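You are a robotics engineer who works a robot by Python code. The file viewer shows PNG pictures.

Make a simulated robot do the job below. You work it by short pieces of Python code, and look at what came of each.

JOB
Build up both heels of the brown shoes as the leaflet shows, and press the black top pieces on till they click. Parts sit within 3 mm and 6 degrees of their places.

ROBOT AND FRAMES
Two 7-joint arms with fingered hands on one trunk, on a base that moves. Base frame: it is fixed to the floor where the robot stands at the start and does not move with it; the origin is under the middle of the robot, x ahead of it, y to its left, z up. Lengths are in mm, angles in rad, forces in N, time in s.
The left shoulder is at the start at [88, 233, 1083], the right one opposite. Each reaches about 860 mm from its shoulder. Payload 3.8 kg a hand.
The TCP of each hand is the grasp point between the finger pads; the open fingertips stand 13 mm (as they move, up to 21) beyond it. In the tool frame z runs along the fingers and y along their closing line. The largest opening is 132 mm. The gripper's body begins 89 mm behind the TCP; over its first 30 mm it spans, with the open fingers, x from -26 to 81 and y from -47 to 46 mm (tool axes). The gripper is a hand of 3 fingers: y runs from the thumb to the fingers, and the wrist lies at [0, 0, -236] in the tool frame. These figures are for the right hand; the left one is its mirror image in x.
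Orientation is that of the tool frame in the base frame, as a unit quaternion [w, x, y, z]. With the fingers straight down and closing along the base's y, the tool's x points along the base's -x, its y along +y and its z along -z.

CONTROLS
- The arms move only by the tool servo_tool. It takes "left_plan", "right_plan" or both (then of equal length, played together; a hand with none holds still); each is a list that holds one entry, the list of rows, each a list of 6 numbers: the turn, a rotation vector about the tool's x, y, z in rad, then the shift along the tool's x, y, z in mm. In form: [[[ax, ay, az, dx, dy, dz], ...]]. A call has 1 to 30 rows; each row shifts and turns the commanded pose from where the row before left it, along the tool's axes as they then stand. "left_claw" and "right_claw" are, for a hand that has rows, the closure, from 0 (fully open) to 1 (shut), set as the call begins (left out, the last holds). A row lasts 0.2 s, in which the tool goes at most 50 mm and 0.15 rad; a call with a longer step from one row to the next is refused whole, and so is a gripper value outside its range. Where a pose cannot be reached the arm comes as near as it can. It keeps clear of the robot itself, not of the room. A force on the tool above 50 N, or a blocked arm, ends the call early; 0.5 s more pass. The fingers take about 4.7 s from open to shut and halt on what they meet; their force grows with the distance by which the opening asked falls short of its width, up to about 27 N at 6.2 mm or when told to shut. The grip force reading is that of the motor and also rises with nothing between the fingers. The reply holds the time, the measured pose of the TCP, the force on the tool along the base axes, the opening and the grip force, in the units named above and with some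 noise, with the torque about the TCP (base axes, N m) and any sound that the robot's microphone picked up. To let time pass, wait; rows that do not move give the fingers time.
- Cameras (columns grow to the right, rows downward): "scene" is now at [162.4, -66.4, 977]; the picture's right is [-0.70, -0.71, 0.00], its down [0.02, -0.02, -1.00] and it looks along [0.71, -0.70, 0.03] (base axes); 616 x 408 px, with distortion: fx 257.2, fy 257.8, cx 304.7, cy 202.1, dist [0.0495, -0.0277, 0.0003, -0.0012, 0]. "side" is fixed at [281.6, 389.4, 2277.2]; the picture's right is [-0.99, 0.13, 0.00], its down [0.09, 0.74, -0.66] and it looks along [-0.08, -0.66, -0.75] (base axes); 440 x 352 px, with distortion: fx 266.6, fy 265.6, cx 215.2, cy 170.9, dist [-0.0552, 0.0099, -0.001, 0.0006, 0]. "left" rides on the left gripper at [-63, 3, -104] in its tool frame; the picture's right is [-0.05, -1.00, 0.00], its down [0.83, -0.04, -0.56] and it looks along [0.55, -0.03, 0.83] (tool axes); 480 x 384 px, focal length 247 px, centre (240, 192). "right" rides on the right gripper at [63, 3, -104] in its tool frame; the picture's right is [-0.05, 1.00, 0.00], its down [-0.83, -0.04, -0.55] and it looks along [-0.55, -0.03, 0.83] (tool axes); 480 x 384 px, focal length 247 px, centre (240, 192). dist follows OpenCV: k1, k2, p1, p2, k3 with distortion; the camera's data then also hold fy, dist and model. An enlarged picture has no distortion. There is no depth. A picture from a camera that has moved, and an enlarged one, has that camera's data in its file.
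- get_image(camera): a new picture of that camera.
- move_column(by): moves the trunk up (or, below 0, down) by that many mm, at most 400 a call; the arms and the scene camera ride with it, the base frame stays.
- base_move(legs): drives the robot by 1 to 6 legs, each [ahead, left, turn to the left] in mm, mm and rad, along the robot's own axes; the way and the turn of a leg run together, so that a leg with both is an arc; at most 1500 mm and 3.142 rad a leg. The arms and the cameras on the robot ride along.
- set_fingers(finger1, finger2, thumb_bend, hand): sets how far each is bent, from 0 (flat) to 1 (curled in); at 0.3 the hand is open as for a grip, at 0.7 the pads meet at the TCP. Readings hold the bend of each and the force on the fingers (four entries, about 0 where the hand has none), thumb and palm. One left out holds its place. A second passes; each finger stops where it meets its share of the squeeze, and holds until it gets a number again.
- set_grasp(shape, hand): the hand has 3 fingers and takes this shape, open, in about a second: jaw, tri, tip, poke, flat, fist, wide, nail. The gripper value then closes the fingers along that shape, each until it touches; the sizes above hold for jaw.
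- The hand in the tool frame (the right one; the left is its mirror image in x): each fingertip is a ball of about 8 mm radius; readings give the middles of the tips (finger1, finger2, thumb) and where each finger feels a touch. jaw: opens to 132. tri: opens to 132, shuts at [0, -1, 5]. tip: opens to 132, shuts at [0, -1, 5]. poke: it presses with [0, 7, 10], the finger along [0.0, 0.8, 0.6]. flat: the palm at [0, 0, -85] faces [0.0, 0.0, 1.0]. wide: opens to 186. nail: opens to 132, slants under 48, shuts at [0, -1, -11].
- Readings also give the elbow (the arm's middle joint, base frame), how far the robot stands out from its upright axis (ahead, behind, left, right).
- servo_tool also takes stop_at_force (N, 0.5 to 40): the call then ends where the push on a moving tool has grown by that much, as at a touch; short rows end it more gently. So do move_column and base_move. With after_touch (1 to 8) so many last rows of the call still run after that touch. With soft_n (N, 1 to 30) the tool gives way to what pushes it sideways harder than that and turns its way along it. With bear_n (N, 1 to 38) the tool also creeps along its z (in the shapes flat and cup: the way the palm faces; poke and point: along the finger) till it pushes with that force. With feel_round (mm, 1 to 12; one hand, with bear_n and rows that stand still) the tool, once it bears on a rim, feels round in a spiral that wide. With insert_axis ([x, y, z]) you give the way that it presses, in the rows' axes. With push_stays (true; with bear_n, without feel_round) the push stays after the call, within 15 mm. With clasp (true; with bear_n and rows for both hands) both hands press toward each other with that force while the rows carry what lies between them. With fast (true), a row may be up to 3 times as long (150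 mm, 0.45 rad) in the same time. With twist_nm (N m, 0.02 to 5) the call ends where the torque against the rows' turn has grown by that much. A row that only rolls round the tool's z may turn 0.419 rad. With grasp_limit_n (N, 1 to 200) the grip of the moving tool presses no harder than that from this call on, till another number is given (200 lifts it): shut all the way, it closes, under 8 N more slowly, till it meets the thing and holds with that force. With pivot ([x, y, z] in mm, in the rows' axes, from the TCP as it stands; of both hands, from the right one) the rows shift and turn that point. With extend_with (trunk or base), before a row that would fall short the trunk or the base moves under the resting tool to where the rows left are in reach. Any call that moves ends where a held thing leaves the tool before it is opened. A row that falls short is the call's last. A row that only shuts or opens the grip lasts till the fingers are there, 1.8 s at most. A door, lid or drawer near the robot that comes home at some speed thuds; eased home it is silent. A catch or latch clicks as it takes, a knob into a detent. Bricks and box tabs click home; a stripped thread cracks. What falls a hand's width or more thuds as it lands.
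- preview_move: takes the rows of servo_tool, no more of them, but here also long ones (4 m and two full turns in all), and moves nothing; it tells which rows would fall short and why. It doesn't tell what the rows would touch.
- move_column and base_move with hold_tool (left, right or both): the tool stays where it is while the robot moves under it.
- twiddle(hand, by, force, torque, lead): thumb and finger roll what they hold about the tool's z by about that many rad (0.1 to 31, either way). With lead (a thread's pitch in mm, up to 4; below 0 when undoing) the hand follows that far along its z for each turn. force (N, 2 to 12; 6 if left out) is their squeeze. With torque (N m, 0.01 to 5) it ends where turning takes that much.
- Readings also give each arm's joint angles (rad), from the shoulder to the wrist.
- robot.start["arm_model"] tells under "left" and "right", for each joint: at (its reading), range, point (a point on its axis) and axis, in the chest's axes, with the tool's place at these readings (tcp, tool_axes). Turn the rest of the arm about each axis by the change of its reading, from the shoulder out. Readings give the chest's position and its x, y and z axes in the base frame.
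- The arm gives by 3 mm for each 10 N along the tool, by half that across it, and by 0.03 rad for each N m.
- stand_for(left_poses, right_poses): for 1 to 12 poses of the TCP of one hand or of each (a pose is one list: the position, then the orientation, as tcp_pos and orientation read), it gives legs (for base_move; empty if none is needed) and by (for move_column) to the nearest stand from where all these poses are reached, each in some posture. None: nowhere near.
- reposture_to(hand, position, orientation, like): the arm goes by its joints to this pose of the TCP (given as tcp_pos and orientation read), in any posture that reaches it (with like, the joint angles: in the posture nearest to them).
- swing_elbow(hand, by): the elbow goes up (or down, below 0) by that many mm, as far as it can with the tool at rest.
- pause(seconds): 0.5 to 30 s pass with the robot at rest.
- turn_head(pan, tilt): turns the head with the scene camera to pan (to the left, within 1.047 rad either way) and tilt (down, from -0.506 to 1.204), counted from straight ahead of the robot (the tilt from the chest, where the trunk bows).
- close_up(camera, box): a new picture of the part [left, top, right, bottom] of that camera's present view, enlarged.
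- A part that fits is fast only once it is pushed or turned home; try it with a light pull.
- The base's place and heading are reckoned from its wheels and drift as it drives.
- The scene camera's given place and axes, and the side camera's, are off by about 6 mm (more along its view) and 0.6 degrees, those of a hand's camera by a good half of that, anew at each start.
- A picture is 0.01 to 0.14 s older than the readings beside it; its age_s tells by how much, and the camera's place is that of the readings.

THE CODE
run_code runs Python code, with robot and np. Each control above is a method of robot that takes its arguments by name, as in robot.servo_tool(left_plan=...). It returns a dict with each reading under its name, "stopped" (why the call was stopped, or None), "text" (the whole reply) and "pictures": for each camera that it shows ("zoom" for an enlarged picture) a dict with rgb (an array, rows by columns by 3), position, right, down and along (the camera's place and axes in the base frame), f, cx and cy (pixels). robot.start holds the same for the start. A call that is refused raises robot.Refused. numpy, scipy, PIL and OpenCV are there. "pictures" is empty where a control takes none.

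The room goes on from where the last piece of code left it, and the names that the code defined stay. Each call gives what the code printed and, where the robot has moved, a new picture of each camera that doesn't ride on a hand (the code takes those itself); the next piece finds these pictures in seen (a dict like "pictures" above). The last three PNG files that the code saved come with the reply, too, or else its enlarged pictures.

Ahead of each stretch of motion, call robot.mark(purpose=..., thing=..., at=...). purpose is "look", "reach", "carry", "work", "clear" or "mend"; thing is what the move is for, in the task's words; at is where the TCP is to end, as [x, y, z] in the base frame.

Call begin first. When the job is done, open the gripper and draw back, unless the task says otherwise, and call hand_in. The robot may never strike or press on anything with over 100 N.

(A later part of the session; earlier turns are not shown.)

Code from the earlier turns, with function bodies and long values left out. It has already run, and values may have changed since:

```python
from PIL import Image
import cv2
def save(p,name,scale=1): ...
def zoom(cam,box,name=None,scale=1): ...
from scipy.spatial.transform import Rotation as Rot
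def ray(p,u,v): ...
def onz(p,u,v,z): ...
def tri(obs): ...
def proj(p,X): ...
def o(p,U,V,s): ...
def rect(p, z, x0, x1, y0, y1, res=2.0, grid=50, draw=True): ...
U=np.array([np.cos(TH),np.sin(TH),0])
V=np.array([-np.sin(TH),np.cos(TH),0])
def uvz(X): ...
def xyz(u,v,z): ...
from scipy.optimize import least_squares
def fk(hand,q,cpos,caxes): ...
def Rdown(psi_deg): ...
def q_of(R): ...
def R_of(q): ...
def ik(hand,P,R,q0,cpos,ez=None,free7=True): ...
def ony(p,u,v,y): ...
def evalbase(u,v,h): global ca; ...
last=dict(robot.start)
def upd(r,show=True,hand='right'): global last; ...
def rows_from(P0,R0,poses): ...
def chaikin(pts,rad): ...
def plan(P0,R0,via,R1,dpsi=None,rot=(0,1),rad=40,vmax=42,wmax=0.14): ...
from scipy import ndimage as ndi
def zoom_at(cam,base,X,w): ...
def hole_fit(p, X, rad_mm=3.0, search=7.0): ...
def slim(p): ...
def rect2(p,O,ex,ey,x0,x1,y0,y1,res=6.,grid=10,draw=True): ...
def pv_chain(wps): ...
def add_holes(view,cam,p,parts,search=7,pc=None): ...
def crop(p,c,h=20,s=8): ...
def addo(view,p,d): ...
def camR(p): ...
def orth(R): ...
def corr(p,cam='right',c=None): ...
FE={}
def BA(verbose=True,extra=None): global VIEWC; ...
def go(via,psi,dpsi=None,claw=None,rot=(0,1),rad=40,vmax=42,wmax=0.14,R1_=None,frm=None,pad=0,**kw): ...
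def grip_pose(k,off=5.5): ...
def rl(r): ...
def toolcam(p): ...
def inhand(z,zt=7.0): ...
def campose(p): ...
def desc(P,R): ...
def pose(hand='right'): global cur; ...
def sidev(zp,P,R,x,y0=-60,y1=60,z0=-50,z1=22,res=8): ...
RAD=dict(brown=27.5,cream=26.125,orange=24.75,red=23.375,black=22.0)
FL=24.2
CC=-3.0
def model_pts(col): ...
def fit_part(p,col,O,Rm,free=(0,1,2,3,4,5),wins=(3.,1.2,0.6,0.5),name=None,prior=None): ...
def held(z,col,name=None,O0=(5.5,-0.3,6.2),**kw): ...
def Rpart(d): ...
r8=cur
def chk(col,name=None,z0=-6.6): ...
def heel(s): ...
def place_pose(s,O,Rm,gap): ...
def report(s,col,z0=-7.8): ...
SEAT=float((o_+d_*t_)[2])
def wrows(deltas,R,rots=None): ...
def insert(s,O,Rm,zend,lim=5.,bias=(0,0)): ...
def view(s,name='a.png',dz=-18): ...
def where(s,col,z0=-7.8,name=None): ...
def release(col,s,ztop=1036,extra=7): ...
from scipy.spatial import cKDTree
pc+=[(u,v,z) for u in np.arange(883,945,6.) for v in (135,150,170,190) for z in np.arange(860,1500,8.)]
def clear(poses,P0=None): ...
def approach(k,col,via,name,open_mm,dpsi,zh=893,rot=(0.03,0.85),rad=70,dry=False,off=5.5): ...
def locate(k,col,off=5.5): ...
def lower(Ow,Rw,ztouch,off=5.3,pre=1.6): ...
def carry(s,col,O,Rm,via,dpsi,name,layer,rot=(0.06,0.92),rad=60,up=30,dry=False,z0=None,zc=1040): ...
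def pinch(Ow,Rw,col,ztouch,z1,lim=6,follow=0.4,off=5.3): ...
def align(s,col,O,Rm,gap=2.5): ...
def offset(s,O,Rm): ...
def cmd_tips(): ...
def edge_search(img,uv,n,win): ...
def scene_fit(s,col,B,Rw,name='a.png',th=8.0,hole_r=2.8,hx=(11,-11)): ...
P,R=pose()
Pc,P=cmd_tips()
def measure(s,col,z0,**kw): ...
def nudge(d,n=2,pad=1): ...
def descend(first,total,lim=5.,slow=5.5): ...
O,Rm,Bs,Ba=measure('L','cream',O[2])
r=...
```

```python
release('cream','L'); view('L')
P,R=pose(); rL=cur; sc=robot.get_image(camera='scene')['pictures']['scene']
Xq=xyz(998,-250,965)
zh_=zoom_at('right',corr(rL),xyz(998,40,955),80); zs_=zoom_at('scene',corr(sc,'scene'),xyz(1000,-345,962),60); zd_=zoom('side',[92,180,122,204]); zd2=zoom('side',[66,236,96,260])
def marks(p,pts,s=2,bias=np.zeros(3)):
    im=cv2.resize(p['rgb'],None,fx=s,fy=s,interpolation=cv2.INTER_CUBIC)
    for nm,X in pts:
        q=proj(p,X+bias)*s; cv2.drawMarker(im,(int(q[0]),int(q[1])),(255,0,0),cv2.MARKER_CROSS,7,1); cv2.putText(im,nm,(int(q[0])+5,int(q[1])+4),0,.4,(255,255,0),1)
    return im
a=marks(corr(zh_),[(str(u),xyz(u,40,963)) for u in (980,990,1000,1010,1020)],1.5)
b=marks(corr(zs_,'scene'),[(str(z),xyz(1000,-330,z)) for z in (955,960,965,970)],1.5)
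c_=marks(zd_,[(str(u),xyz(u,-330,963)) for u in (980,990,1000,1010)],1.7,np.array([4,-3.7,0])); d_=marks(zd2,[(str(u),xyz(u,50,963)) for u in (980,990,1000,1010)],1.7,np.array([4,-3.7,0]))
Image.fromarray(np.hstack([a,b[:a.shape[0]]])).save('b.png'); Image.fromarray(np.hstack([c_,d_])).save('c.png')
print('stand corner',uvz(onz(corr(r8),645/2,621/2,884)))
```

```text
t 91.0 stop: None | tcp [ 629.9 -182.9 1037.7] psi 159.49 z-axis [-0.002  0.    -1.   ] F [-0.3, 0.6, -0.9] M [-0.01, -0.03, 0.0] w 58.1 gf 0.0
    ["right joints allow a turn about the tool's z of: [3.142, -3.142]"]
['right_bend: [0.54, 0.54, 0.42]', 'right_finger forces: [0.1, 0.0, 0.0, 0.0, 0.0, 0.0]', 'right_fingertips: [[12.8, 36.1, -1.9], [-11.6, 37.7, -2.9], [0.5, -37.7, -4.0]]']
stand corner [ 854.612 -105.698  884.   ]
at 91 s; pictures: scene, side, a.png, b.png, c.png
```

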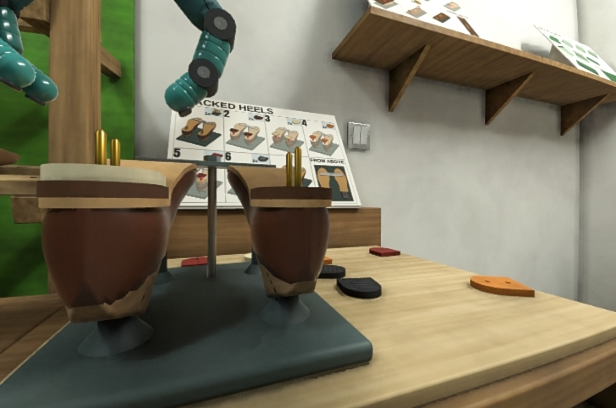

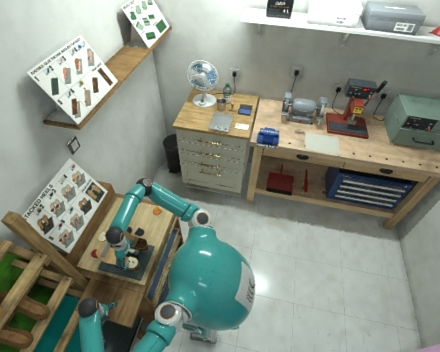

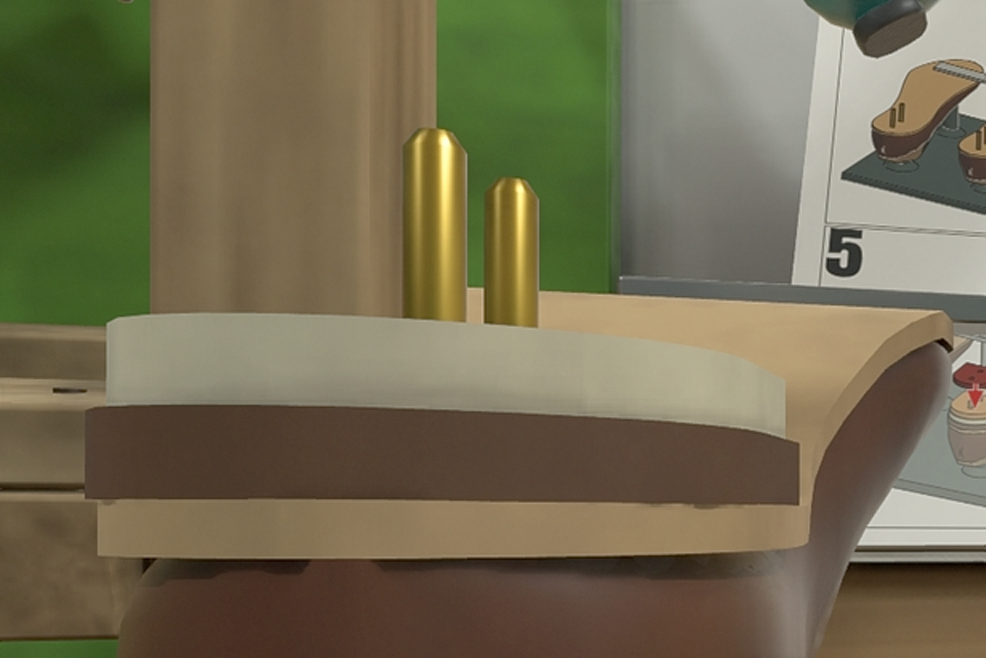

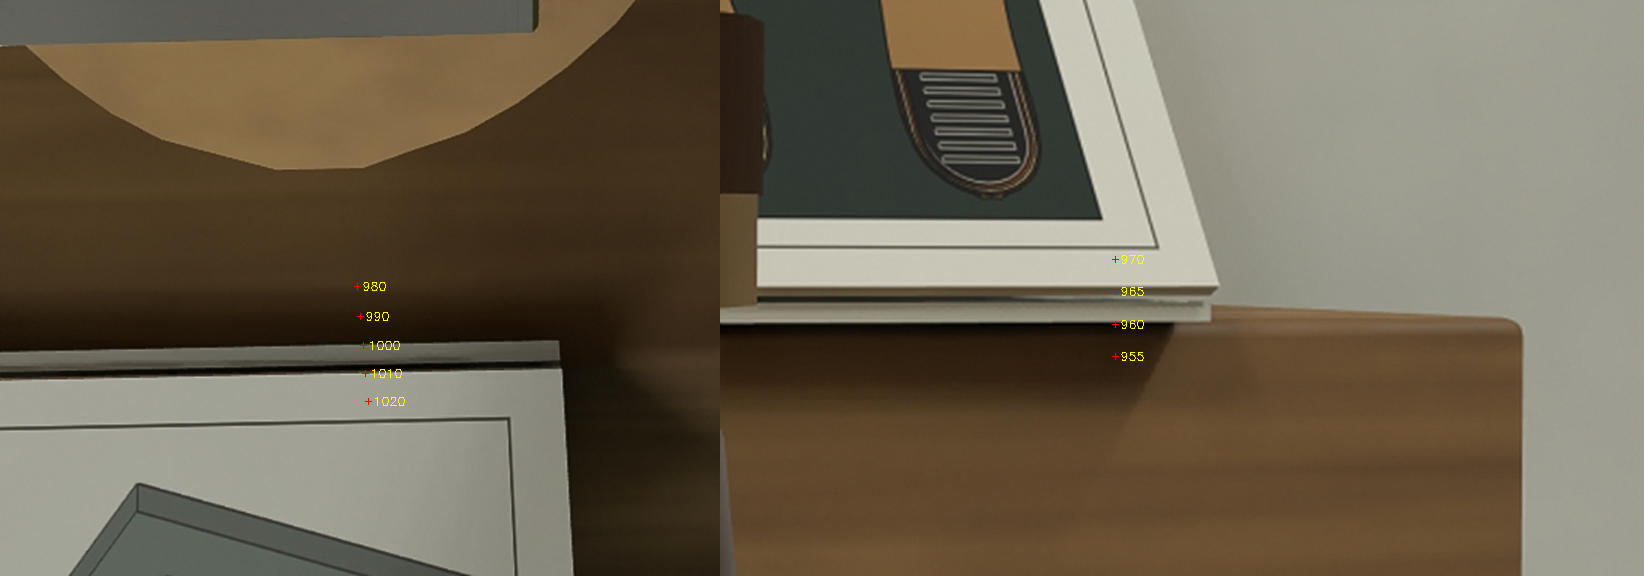

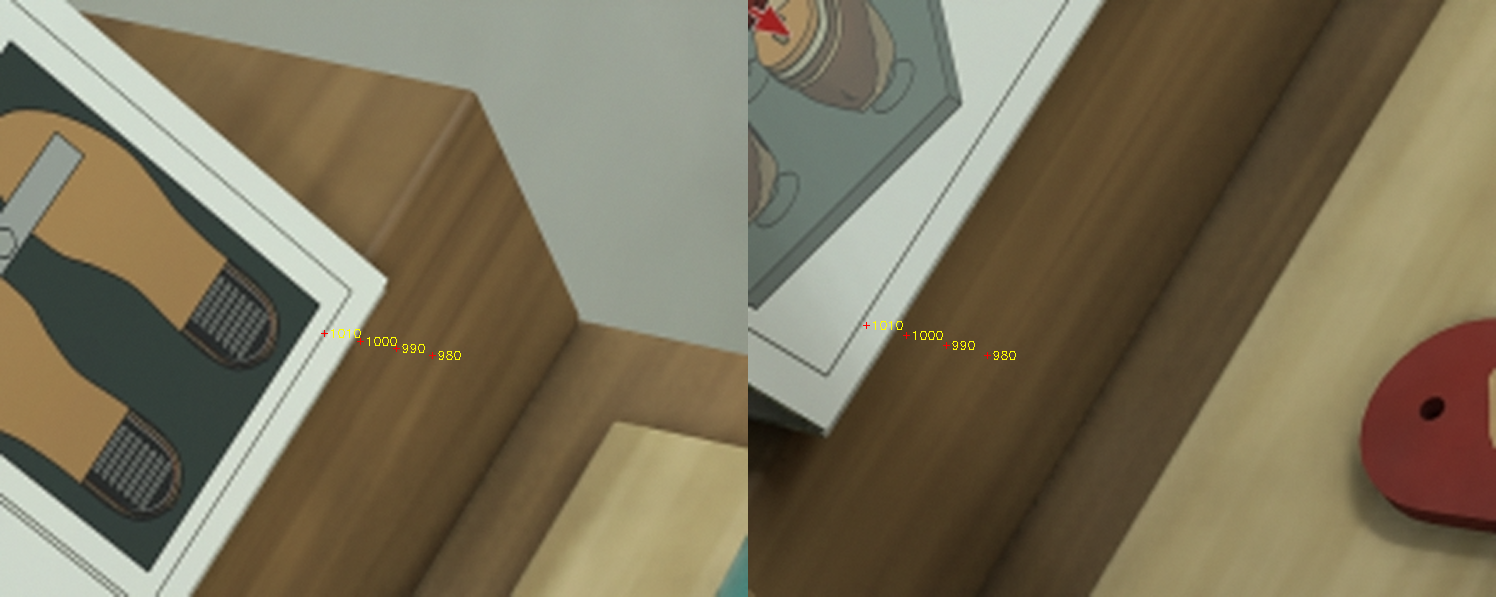

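```python
pc=[p for p in pc if abs(p[2]-885)>1e-6]+[(u,v,884.6) for u in np.linspace(600,856,86) for v in np.linspace(-109,95,69)]
KD=cKDTree(np.array(pc))
HS=[(sx*12,y,z,r_) for sx in (1,-1) for y,z,r_ in ((35,-6,10),(52,-18,9.5),(56,-35,10),(61,-52,11),(45,-72,11))]+[(0,-36,-7,11),(0,-52,-19,11),(0,-57,-36,12),(0,-62,-52,12.5),(0,-46,-72,13)]
HS+=[(0,y,z,28) for y,z in ((22,-108),(0,-108),(-22,-108),(12,-130),(-12,-130))]+[(0,0,-165,36),(0,0,-200,36),(0,0,-236,42),(68,3,-120,21),(72,3,-135,15),(45,3,-120,9),(-34,0,-112,15),(-34,0,-132,15)]
HS=np.array(HS,float)
def clear(poses,P0=None):
    best={}
    for i in range(len(poses)):
        for s in ((.25,.5,.75,1) if i else (1,)):
            P=poses[i-1][0]*(1-s)+poses[i][0]*s if i else poses[0][0]; R=orth(poses[i-1][1]*(1-s)+poses[i][1]*s) if i else poses[0][1]
            X=P+HS[:,:3]@R.T; Q=np.stack([X@U,X@V,X[:,2]],1)
            d=KD.query(Q)[0]-HS[:,3]; dl=np.where(Q[:,2]>965,(1001+.545*(Q[:,2]-965)-Q[:,0])*.878,1001-Q[:,0])-HS[:,3]
            for nm,dd in (('shoes',d),('leaflet',dl)):
                j=np.argmin(dd)
                if dd[j]<best.get(nm,(1e9,))[0]: best[nm]=(round(float(dd[j]),1),'row',i,HS[j,:3].tolist(),uvz(P).round().tolist())
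    return best
for via in ([xyz(800,-110,1048),xyz(915,-125,1035),xyz(918,-105,950)],[xyz(830,-90,1048),xyz(920,-112,1045)]):
    approach('creamB','cream',via,'second cream heel lift',53.5,-110,zh=892,rot=(0.02,0.68),dry=True,rad=50)
```

```text
20 clearance {'shoes': (8.7, 'row', 19, [0.0, -62.0, -52.0], [918.0, -102.0, 935.0]), 'leaflet': (10.1, 'row', 19, [12.0, 61.0, -52.0], [918.0, -100.0, 918.0])}
every row is in reach
20 clearance {'shoes': (8.4, 'row', 19, [0.0, -62.0, -52.0], [919.0, -100.0, 935.0]), 'leaflet': (9.9, 'row', 19, [12.0, 61.0, -52.0], [918.0, -99.0, 918.0])}
every row is in reach
at 91 s; pictures: scene, side
```

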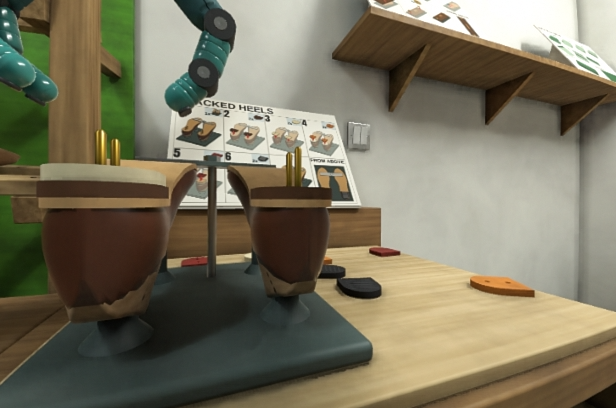

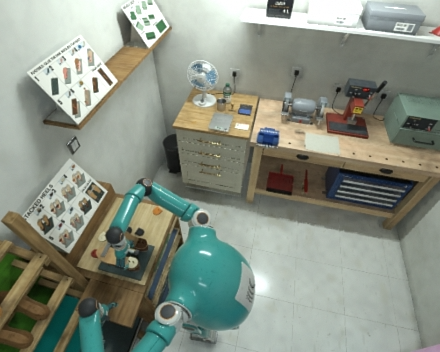

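```python
def approach(k,col,via,name,open_mm,dpsi,zh=893,rot=(0.03,0.85),rad=70,dry=False,off=5.5,vmax=36,zv=25):
    G,psi=grip_pose(k,off); P0,R0=pose()
    vv=via+[[G[0],G[1],zh+zv],[G[0],G[1],zh]]
    ps_=plan(P0,R0,vv,Rdown(psi),dpsi,rot,rad,vmax,0.14)
    ps_=ps_[:-1]+[(ps_[-1][0]*.8+ps_[-2][0]*.2,ps_[-1][1]),ps_[-1]]
    print(len(ps_),'clearance',clear([(P0,R0)]+ps_)); rows=rows_from(P0,R0,ps_)
    pv=robot.preview_move(right_plan=[rows_from(P0,R0,ps_[(len(ps_)-1)%2::2])])['text'].split('\n')[0]; print(pv)
    if dry or not pv.startswith('every'): return
    robot.mark(purpose='reach',thing=name,at=[float(G[0]),float(G[1]),873])
    for i in range(0,len(rows),30):
        r=upd(robot.servo_tool(right_plan=[rows[i:i+30]],right_claw=float(1-open_mm/132))); rl(r)
        if r['stopped']: return
    print(last['right_joint angles'])
    return locate(k,col,off)
Ow,Rw=approach('creamB','cream',[xyz(800,-110,1048),xyz(915,-130,1035),xyz(917,-116,945)],'second cream heel lift',53.5,-110,zh=892,rot=(0.02,0.68),rad=50,vmax=28,zv=15)
```

```text
22 clearance {'shoes': (11.0, 'row', 20, [0.0, -62.0, -52.0], [918.0, -107.0, 924.0]), 'leaflet': (10.4, 'row', 22, [12.0, 61.0, -52.0], [918.0, -98.0, 892.0])}
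every row is in reach
t 95.8 stop: None | tcp [ 825.5 -414.2  890.3] psi 48.93 z-axis [-0.002  0.004 -1.   ] F [0.1, -0.1, 0.0] M [0.0, -0.01, -0.03] w 53.3 gf 0.1
    ["right joints allow a turn about the tool's z of: [1.92, -4.014]"]
['right_bend: [0.56, 0.56, 0.42]', 'right_finger forces: [0.0, 0.1, 0.1, 0.0, 0.1, 0.0]', 'right_fingertips: [[12.2, 34.0, -6.4], [-12.2, 34.4, -7.1], [0.0, -36.0, -8.0]]']
[2.182, 0.766, -1.642, 1.051, 1.901, -1.466, 1.072]
   part moved [ 0.19 -0.13 -0.17] yaw 0.01 0.034 {0: (17, -0.136), 1: (18, 0.005), 2: (16, 0.024), 3: (60, -0.006), 4: (30, 0.007), 5: (30, -0.02)} | in tool [ 6.46 -1.19 10.83]
at 96 s; pictures: scene, side, b.png, c.png
```

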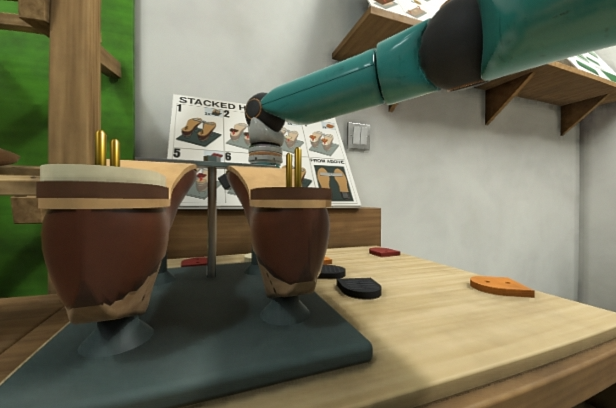

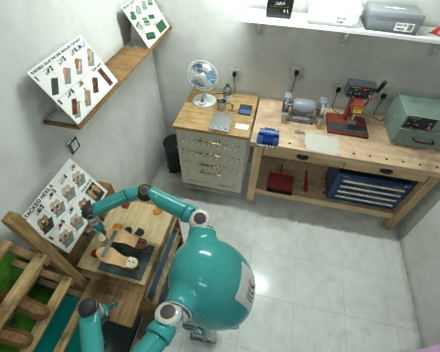

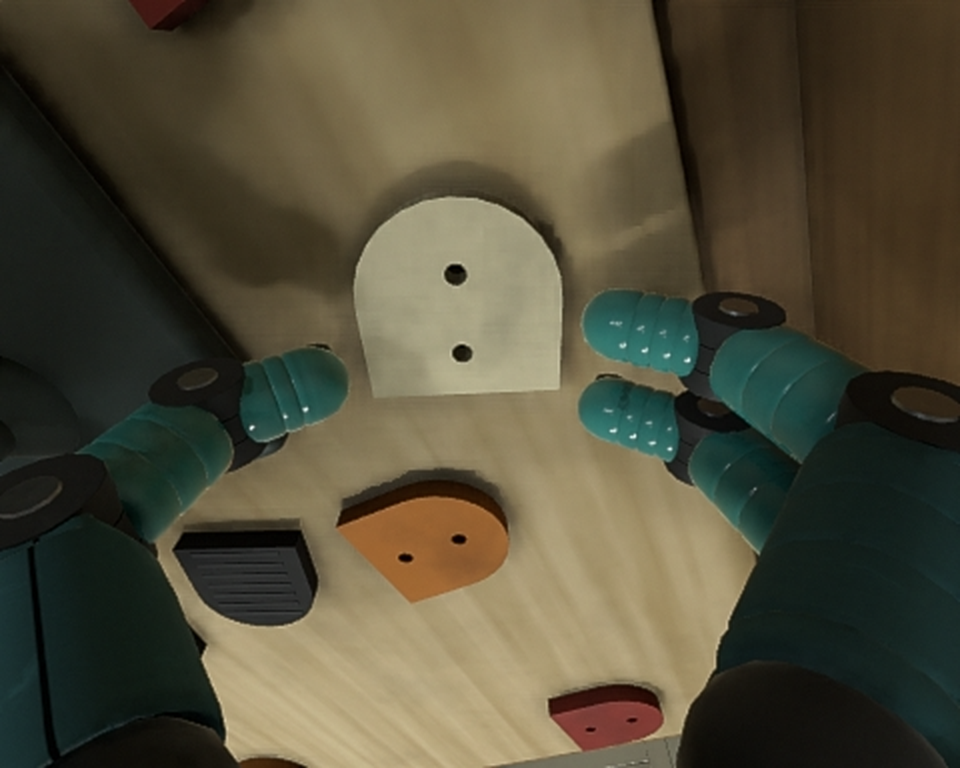

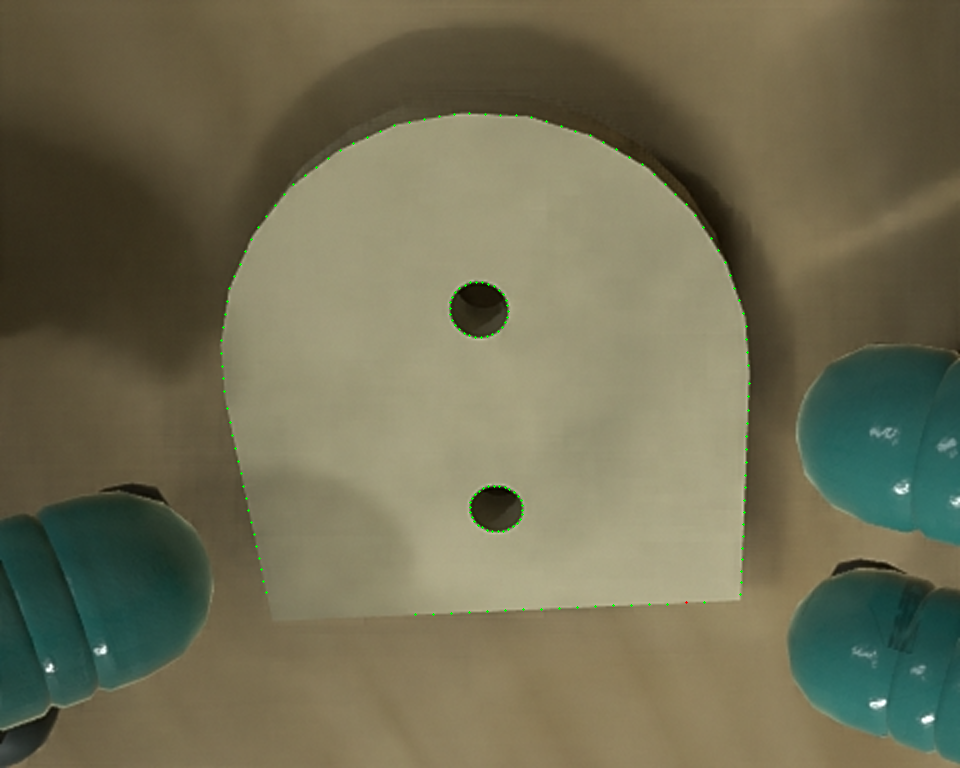

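```python
O,Rm=pinch(Ow,Rw,'cream',-6.5,-8.7); pose(); save(cur,'b.png',2)
```

```text
t 97.6 stop: None | tcp [ 826.  -411.7  874. ] psi 48.93 z-axis [-0.002  0.004 -1.   ] F [0.8, -0.6, -0.1] M [-0.05, -0.04, 0.01] w 53.3 gf 0.0
    ["right joints allow a turn about the tool's z of: [1.92, -4.014]"]
['right_bend: [0.56, 0.56, 0.42]', 'right_finger forces: [0.1, 1.0, 0.1, 0.0, 0.4, 0.0]', 'right_fingertips: [[12.2, 34.0, -6.4], [-12.2, 34.4, -7.1], [0.0, -36.0, -8.0]]', 'right_touch: [-, [-12.5, 32.4, 2.1], [-1.4, -32.0, 2.3]]']
   held [ 6.14  0.48 -6.36] rot(deg,tool) [ 0.1   0.25 -0.11] 0.031 {0: (21, -0.029), 1: (18, 0.004), 2: (17, 0.022), 3: (60, -0.012), 4: (30, -0.005), 5: (30, -0.005)}
t 98.6 stop: None | tcp [ 823.3 -412.9  873.4] psi 48.93 z-axis [-0.002  0.004 -1.   ] F [-0.1, 0.5, 1.2] M [0.06, -0.01, 0.04] w 50.7 gf 5.8
    ["right joints allow a turn about the tool's z of: [1.92, -4.014]"]
['right_bend: [0.58, 0.58, 0.42]', 'right_finger forces: [1.8, 1.8, 0.1, 0.0, 4.2, 0.1]', 'right_fingertips: [[11.5, 31.6, -8.8], [-12.3, 33.0, -8.9], [0.3, -33.0, -9.1]]', 'right_touch: [[10.6, 25.8, -8.5], [-11.5, 25.9, -7.7], [0.3, -26.4, -6.9]]']
   held [ 5.87  0.01 -8.23] rot(deg,tool) [-0.03  0.23 -0.39] 0.031 {0: (18, -0.036), 1: (8, 0.018), 2: (11, 0.031), 3: (56, -0.009), 4: (30, -0.022), 5: (30, -0.008)}
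at 99 s; pictures: scene, side, c.png, b.png
```

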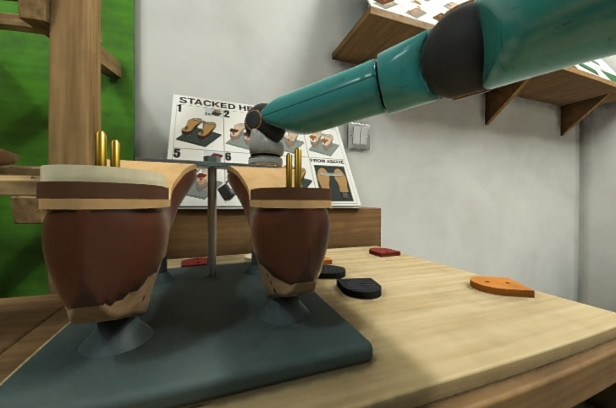

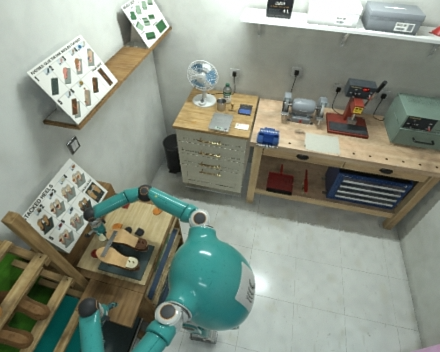

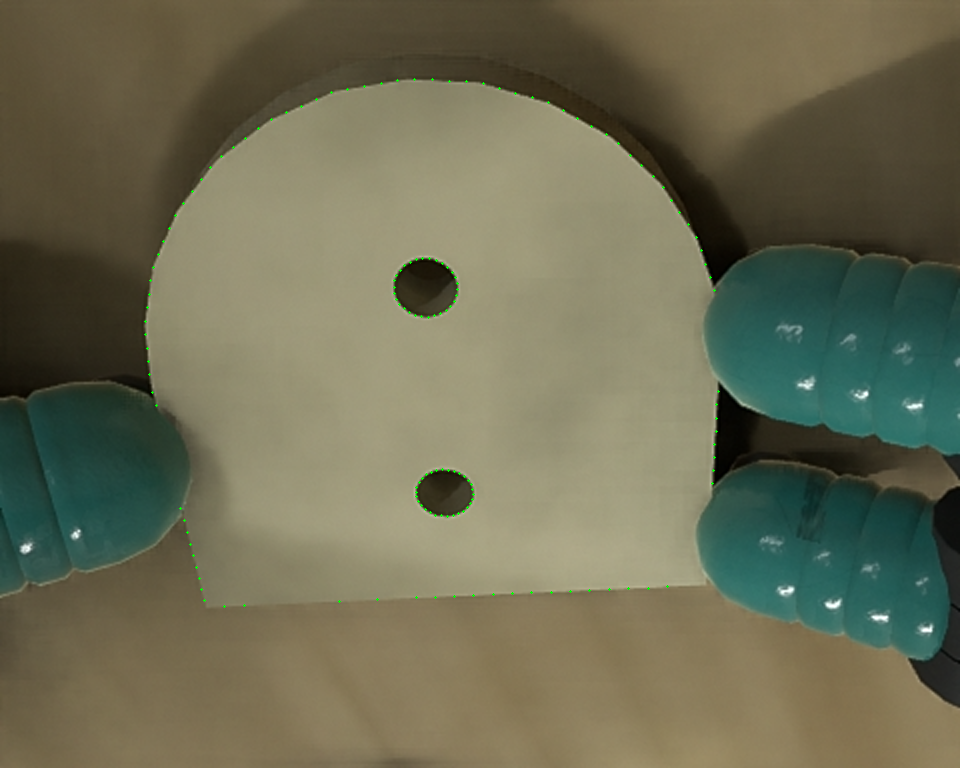

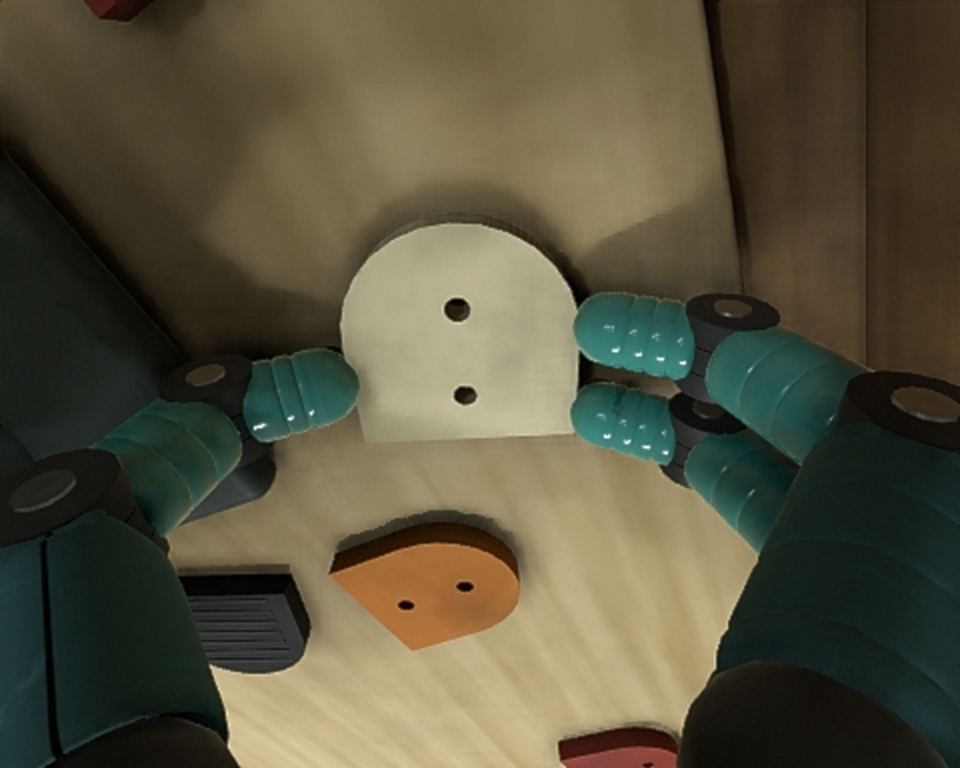

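```python
def carry(s,col,O,Rm,via,dpsi,name,layer,rot=(0.06,0.92),rad=60,up=30,dry=False,zc=1040,gap=5.,vmax=30,**kw):
    T,psi=place_pose(s,O,Rm,gap); Pm_,R0=pose(); Pc,_=cmd_tips(); print('cmd-meas',uvz(Pc-Pm_).round(2)); P0=Pc
    pre=[(P0+[0,0,3],R0)]
    vv=[[P0[0],P0[1],P0[2]+up]]+via+[[T[0],T[1],zc],T+[0,0,3]]
    ps_=pre+plan(*pre[-1],vv,Rdown(psi),dpsi,rot,rad,vmax,0.135)+[(T+[0,0,.7],Rdown(psi)),(T,Rdown(psi))]; print(len(ps_),'clearance',clear(ps_[1:-4]))
    rows=rows_from(P0,R0,ps_)
    pv=robot.preview_move(right_plan=[rows_from(P0,R0,ps_[(len(ps_)-1)%2::2])])['text'].split('\n')[0]; print(pv)
    if dry or not pv.startswith('every'): return ps_
    robot.mark(purpose='carry',thing=name,at=[float(T[0]),float(T[1]),SEAT+8*layer])
    for i in range(0,len(rows),30):
        r=upd(robot.servo_tool(right_plan=[rows[i:i+30]])); rl(r)
        if r['stopped']: return
    return measure(s,col,O[2],**kw)
O,Rm,Bs,Ba=carry('R','cream',O+[0,0,-0.9],Rm,[xyz(917,-116,945),xyz(912,-132,1040),xyz(800,-130,1046)],110,'second cream heel lift',1,rot=(0.36,0.95),rad=50,vmax=28)
```

```text
cmd-meas [ 2.75  0.57 -0.79]
25 clearance {'shoes': (11.0, 'row', 2, [0.0, -62.0, -52.0], [917.0, -108.0, 928.0]), 'leaflet': (9.0, 'row', 1, [12.0, 61.0, -52.0], [918.0, -104.0, 915.0])}
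every row is in reach
t 103.8 stop: None | tcp [ 587.9 -288.5 1017.3] psi 158.57 z-axis [ 0.004 -0.003 -1.   ] F [-0.2, -0.1, -0.5] M [-0.01, -0.02, 0.02] w 50.5 gf 6.1
    ["right joints allow a turn about the tool's z of: [3.316, -3.142]"]
['right_bend: [0.59, 0.58, 0.42]', 'right_finger forces: [2.0, 2.4, 0.0, 0.1, 4.6, 0.1]', 'right_fingertips: [[11.5, 31.6, -8.8], [-11.7, 31.8, -8.9], [-0.4, -32.9, -9.7]]', 'right_touch: [[11.4, 25.9, -7.5], [-12.0, 26.3, -7.7], [0.3, -26.6, -8.0]]']
   held [ 5.88 -0.02 -8.66] rot(deg,tool) [ 0.27 -0.09 -0.26] 0.036 {0: (17, -0.028), 1: (7, 0.001), 2: (9, 0.032), 3: (55, -0.013), 4: (30, -0.023), 5: (30, -0.016)}
   arm: underside-peg tops [-2.46 -0.38  4.29] yaw err -0.10 | [ 586.42 -288.02 1017.63] psi 158.61 z [ 2.6 -2.9] age 0.034
   scene: underside-peg tops [-1.83 -0.37  4.15] vs arm [ 0.63  0.01 -0.13] drot [-0.01 -0.46 -0.09] shift [-0.7  0.6] inl 224 / 260
at 104 s; pictures: scene, side, c.png, a.png
```

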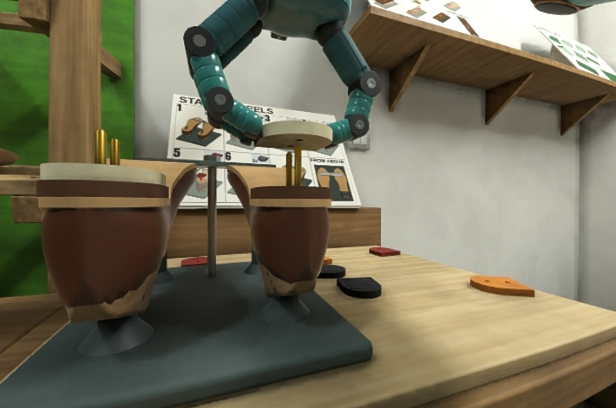

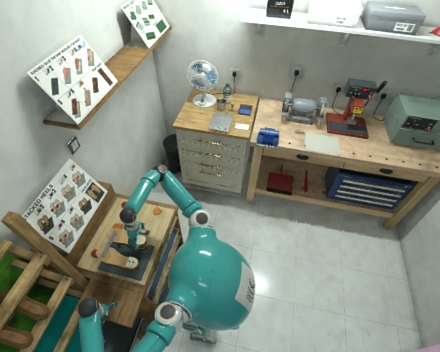

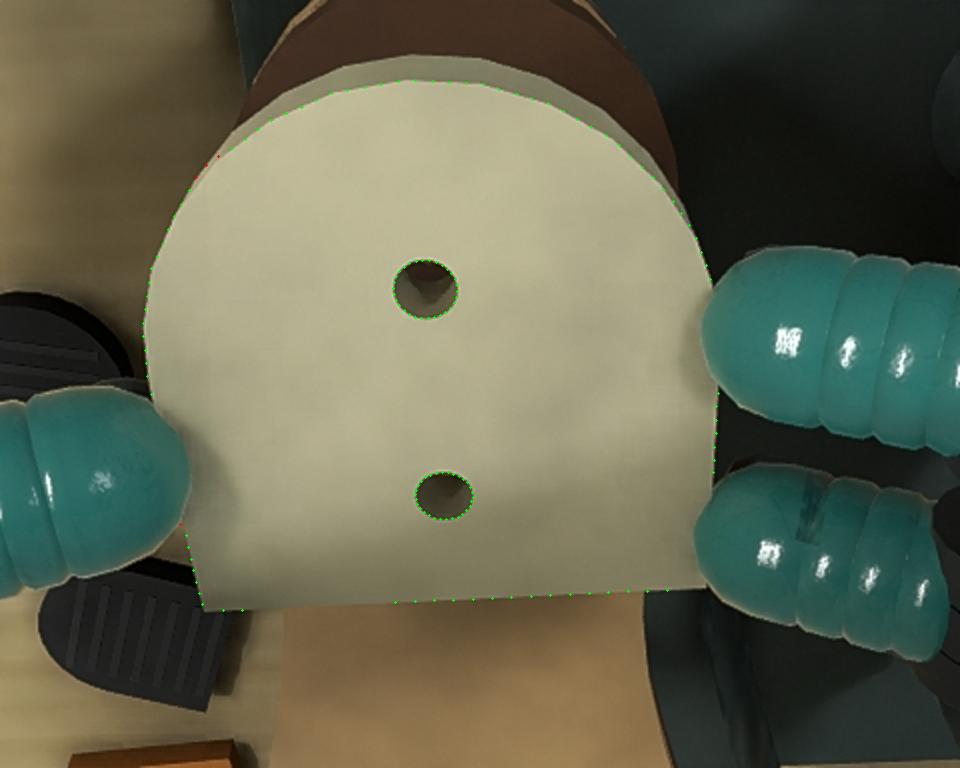

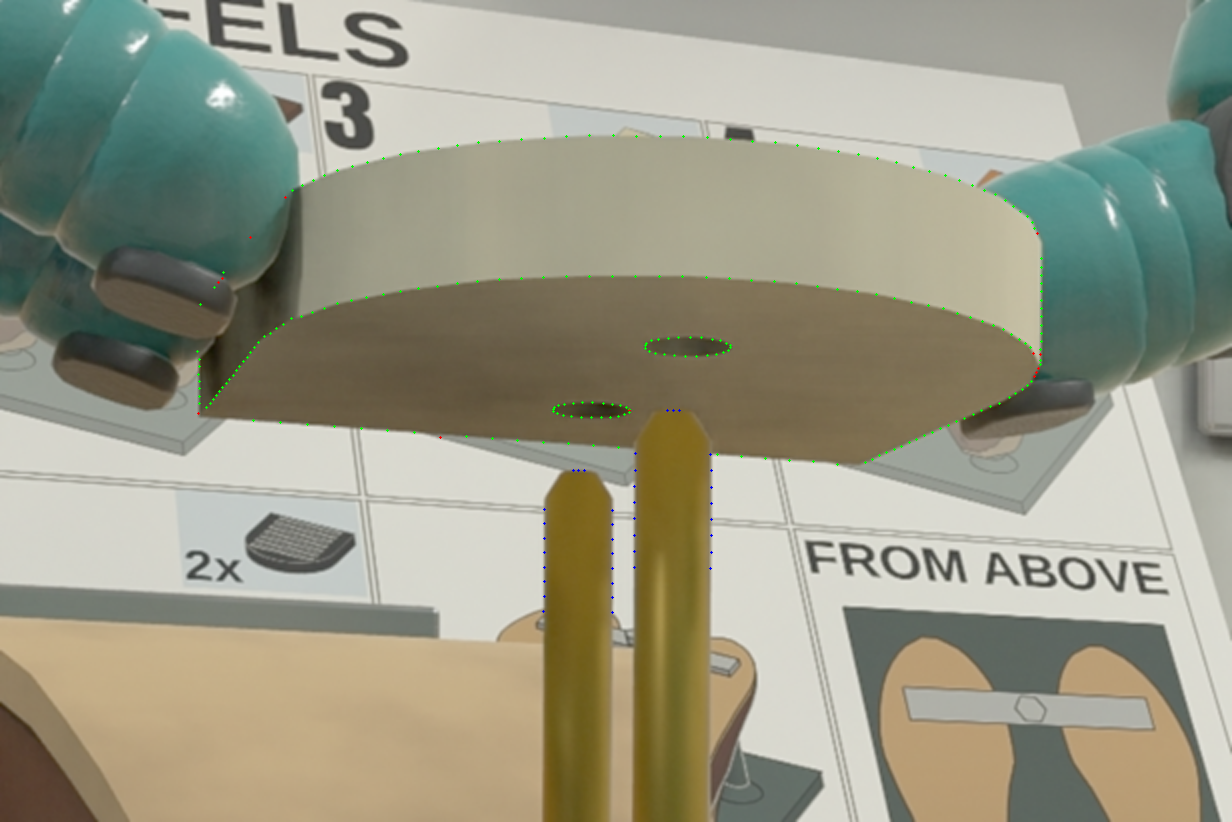

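```python
def thread(s,col,O,Bs,layer,stop_mid=False,**kw):
    H,a=heel(s)
    for it in range(3):
        e=H-Bs
        if np.linalg.norm(e[:2])<(0.7 if it==0 else 1.05): break
        nudge([e[0]*.8,e[1]*.8,min(0,e[2]+1.5)],pad=0); O,Rm,Bs,Ba=measure(s,col,O[2],**kw)
    e=H-Bs
    if np.linalg.norm(e[:2])>1.05: print('not aligned'); return None
    r=descend([e[0]*.6,e[1]*.6,min(-.3,e[2]+0.6)],Bs[2]-(SEAT+8*layer+2.8),slow=-e[2]+4)
    O,Rm=where(s,col,O[2]); view(s,'b.png'); return r
r=thread('R','cream',O,Bs,1)
```

```text
t 104.5 stop: None | tcp [ 589.5 -289.6 1014.7] psi 158.57 z-axis [ 0.002 -0.002 -1.   ] F [-0.4, -0.9, -0.2] M [0.02, -0.01, -0.02] w 50.5 gf 6.6
    ["right joints allow a turn about the tool's z of: [3.316, -3.142]"]
   held [ 5.88 -0.01 -8.67] rot(deg,tool) [ 0.3  -0.1  -0.27] 0.035 {0: (18, -0.02), 1: (7, -0.002), 2: (9, 0.023), 3: (55, -0.014), 4: (30, -0.019), 5: (30, -0.016)}
   arm: underside-peg tops [-1.98  0.3   0.52] yaw err -0.08 | [ 587.1  -287.55 1013.85] psi 158.62 z [ 1.5 -2.4] age 0.034
   scene: underside-peg tops [-0.73  0.47  0.66] vs arm [1.25 0.17 0.13] drot [ 0.01 -0.48 -0.11] shift [-0.7 -0.7] inl 218 / 260
t 107.0 stop: None | tcp [ 589.1 -289.3  986.4] psi 158.57 z-axis [ 0.004 -0.003 -1.   ] F [0.2, 0.3, 0.4] M [-0.03, 0.04, 0.05] w 50.5 gf 6.1
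    ["right joints allow a turn about the tool's z of: [3.316, -3.142]"]
['right_bend: [0.59, 0.58, 0.42]', 'right_finger forces: [2.2, 2.6, 0.0, 0.0, 4.2, 0.0]', 'right_fingertips: [[11.5, 31.6, -8.8], [-11.7, 31.8, -8.9], [-0.4, -32.9, -9.7]]', 'right_touch: [[10.9, 26.2, -7.9], [-11.8, 26.0, -8.5], [0.2, -25.9, -8.1]]']
   held [ 5.86  0.18 -8.65] rot(deg,tool) [ 0.33 -0.05 -0.27] 0.038 {0: (22, -0.006), 1: (7, 0.007), 2: (7, 0.027), 3: (55, -0.01), 4: (22, -0.015), 5: (21, -0.029)}
   underside: off (u,v) [-0.42 -0.4 ] over seat 10.81 | tool [ 588.24 -288.92  987.44] psi 158.73 z [ 2.3 -4. ]
at 107 s; pictures: scene, side, c.png, a.png, b.png
```

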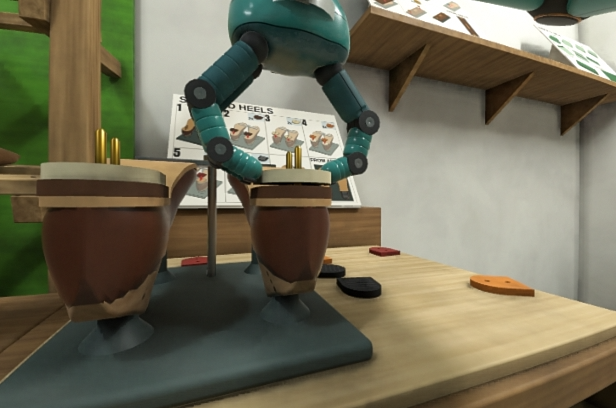

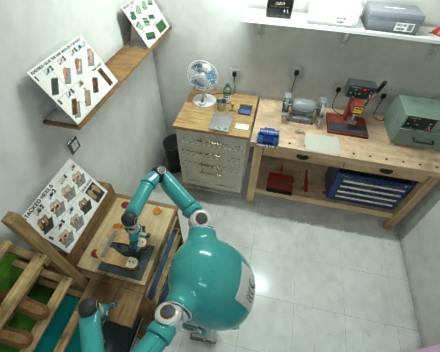

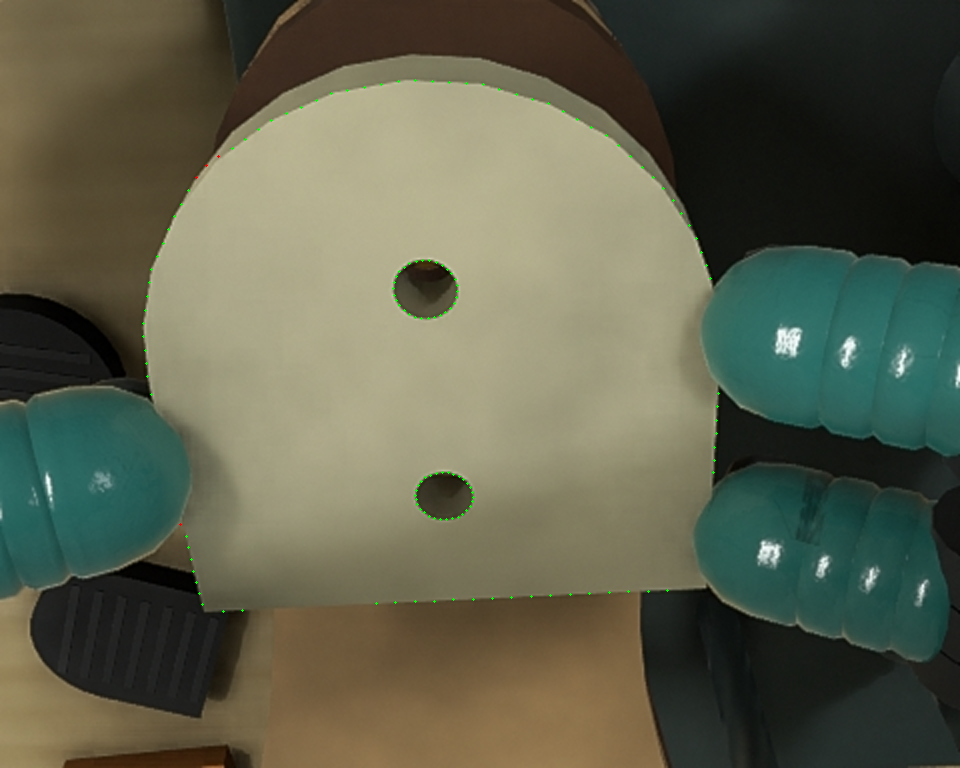

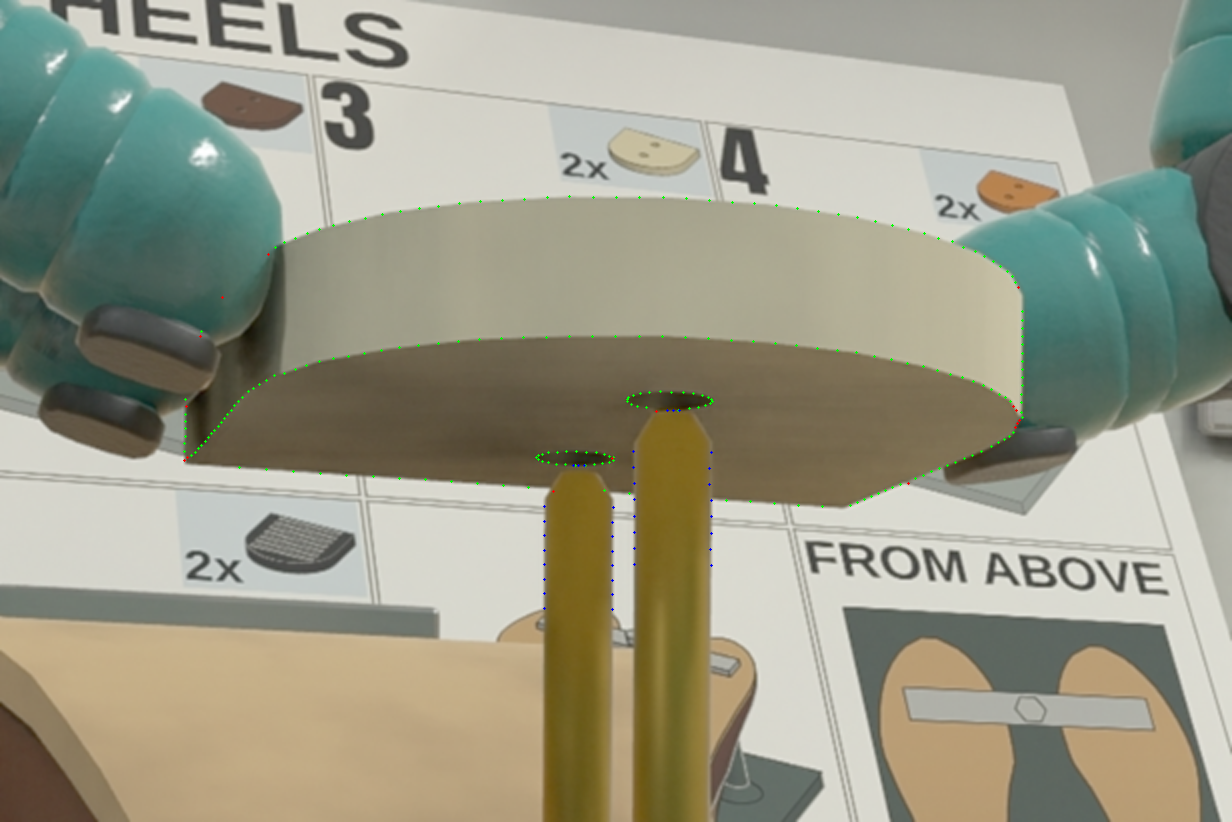

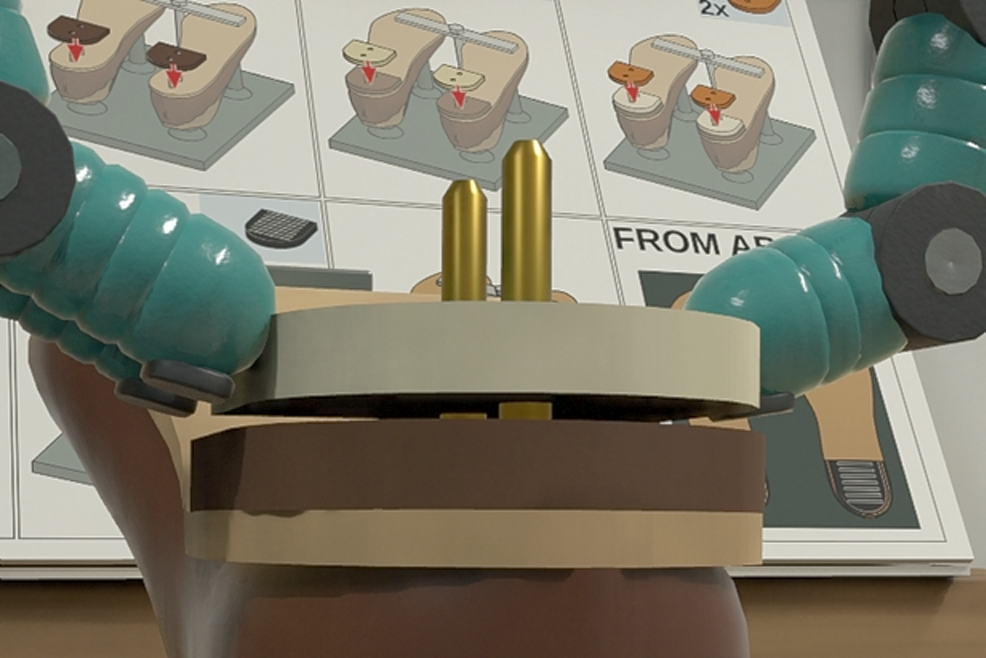

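```python
release('cream','R'); view('R')
G,psi=grip_pose('orangeA'); P0,R0=pose()
a=plan(P0,R0,[xyz(670,-290,1036),[G[0],G[1],915],[G[0],G[1],870]],Rdown(psi),-120,(0.03,.8),70,50,.25)
b=plan(*a[-1],[[G[0],G[1],900],xyz(670,-250,1040),[628,-184,1040],[628,-184,995]],Rdown(159),120,(0.06,.9),60,50,.25)
print(len(a),len(b),robot.preview_move(right_plan=[rows_from(P0,R0,a+b)])['text'])
```

```text
t 109.5 stop: None | tcp [ 588.5 -290.9 1037. ] psi 158.57 z-axis [ 0.002 -0.002 -1.   ] F [-0.6, -0.6, -0.6] M [0.02, 0.03, 0.03] w 58.7 gf 0.0
    ["right joints allow a turn about the tool's z of: [3.316, -3.142]"]
['right_bend: [0.54, 0.54, 0.42]', 'right_finger forces: [0.0, 0.0, 0.0, 0.0, 0.1, 0.1]', 'right_fingertips: [[12.0, 36.5, -3.1], [-12.2, 37.0, -2.5], [0.1, -38.6, -4.0]]']
12 12 every row is in reach
right fingertips at the last pose, as now bent (base frame): [[632.0, -143.0, 998.0], [654.0, -151.0, 998.0], [616.0, -218.0, 1000.0]]
at 110 s; pictures: scene, side, a.png
```

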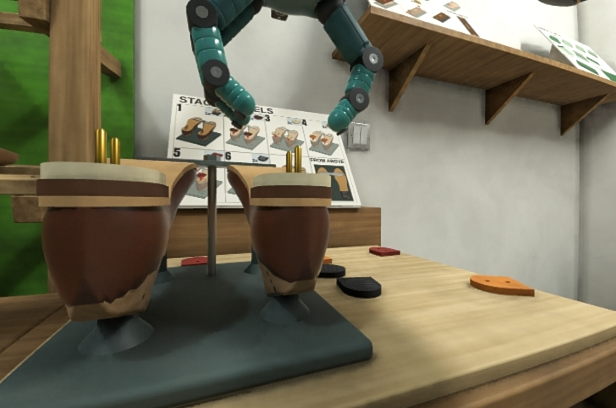

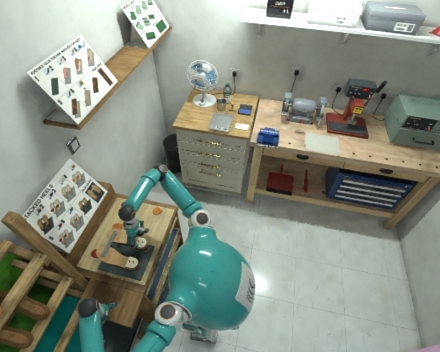

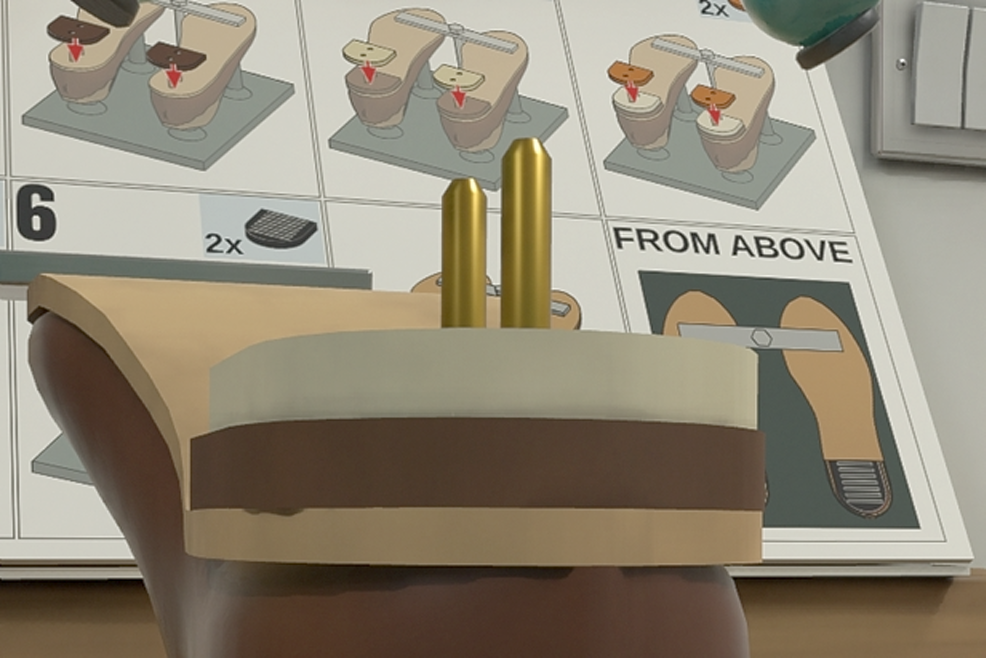

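```python
Ow,Rw=approach('orangeA','orange',[xyz(680,-260,1036)],'first orange heel lift',50.8,-120,zh=891)
```

```text
19 clearance {'shoes': (17.9, 'row', 3, [12.0, 35.0, -6.0], [657.0, -105.0, 1035.0]), 'leaflet': (222.3, 'row', 17, [12.0, 61.0, -52.0], [678.0, -332.0, 916.0])}
every row is in reach
t 113.7 stop: None | tcp [ 519.2 -552.7  889.8] psi 39.52 z-axis [-0.003  0.001 -1.   ] F [-1.0, 0.1, -1.1] M [-0.02, 0.0, -0.01] w 50.7 gf 0.0
    ["right joints allow a turn about the tool's z of: [1.745, -4.189]"]
['right_bend: [0.57, 0.58, 0.42]', 'right_finger forces: [0.1, 0.0, 0.0, 0.1, 0.1, 0.0]', 'right_fingertips: [[12.4, 33.5, -8.9], [-11.5, 32.8, -9.0], [-1.1, -33.9, -10.4]]']
[2.077, 1.859, -1.588, 2.169, 1.792, -1.424, 1.253]
   part moved [-0.6   0.97 -1.27] yaw -0.14 0.033 {0: (24, -0.073), 1: (18, 0.012), 2: (18, 0.03), 3: (60, -0.009), 4: (30, -0.008), 5: (30, -0.009)} | in tool [ 3.46  0.14 11.04]
at 114 s; pictures: scene, side, b.png, c.png
```

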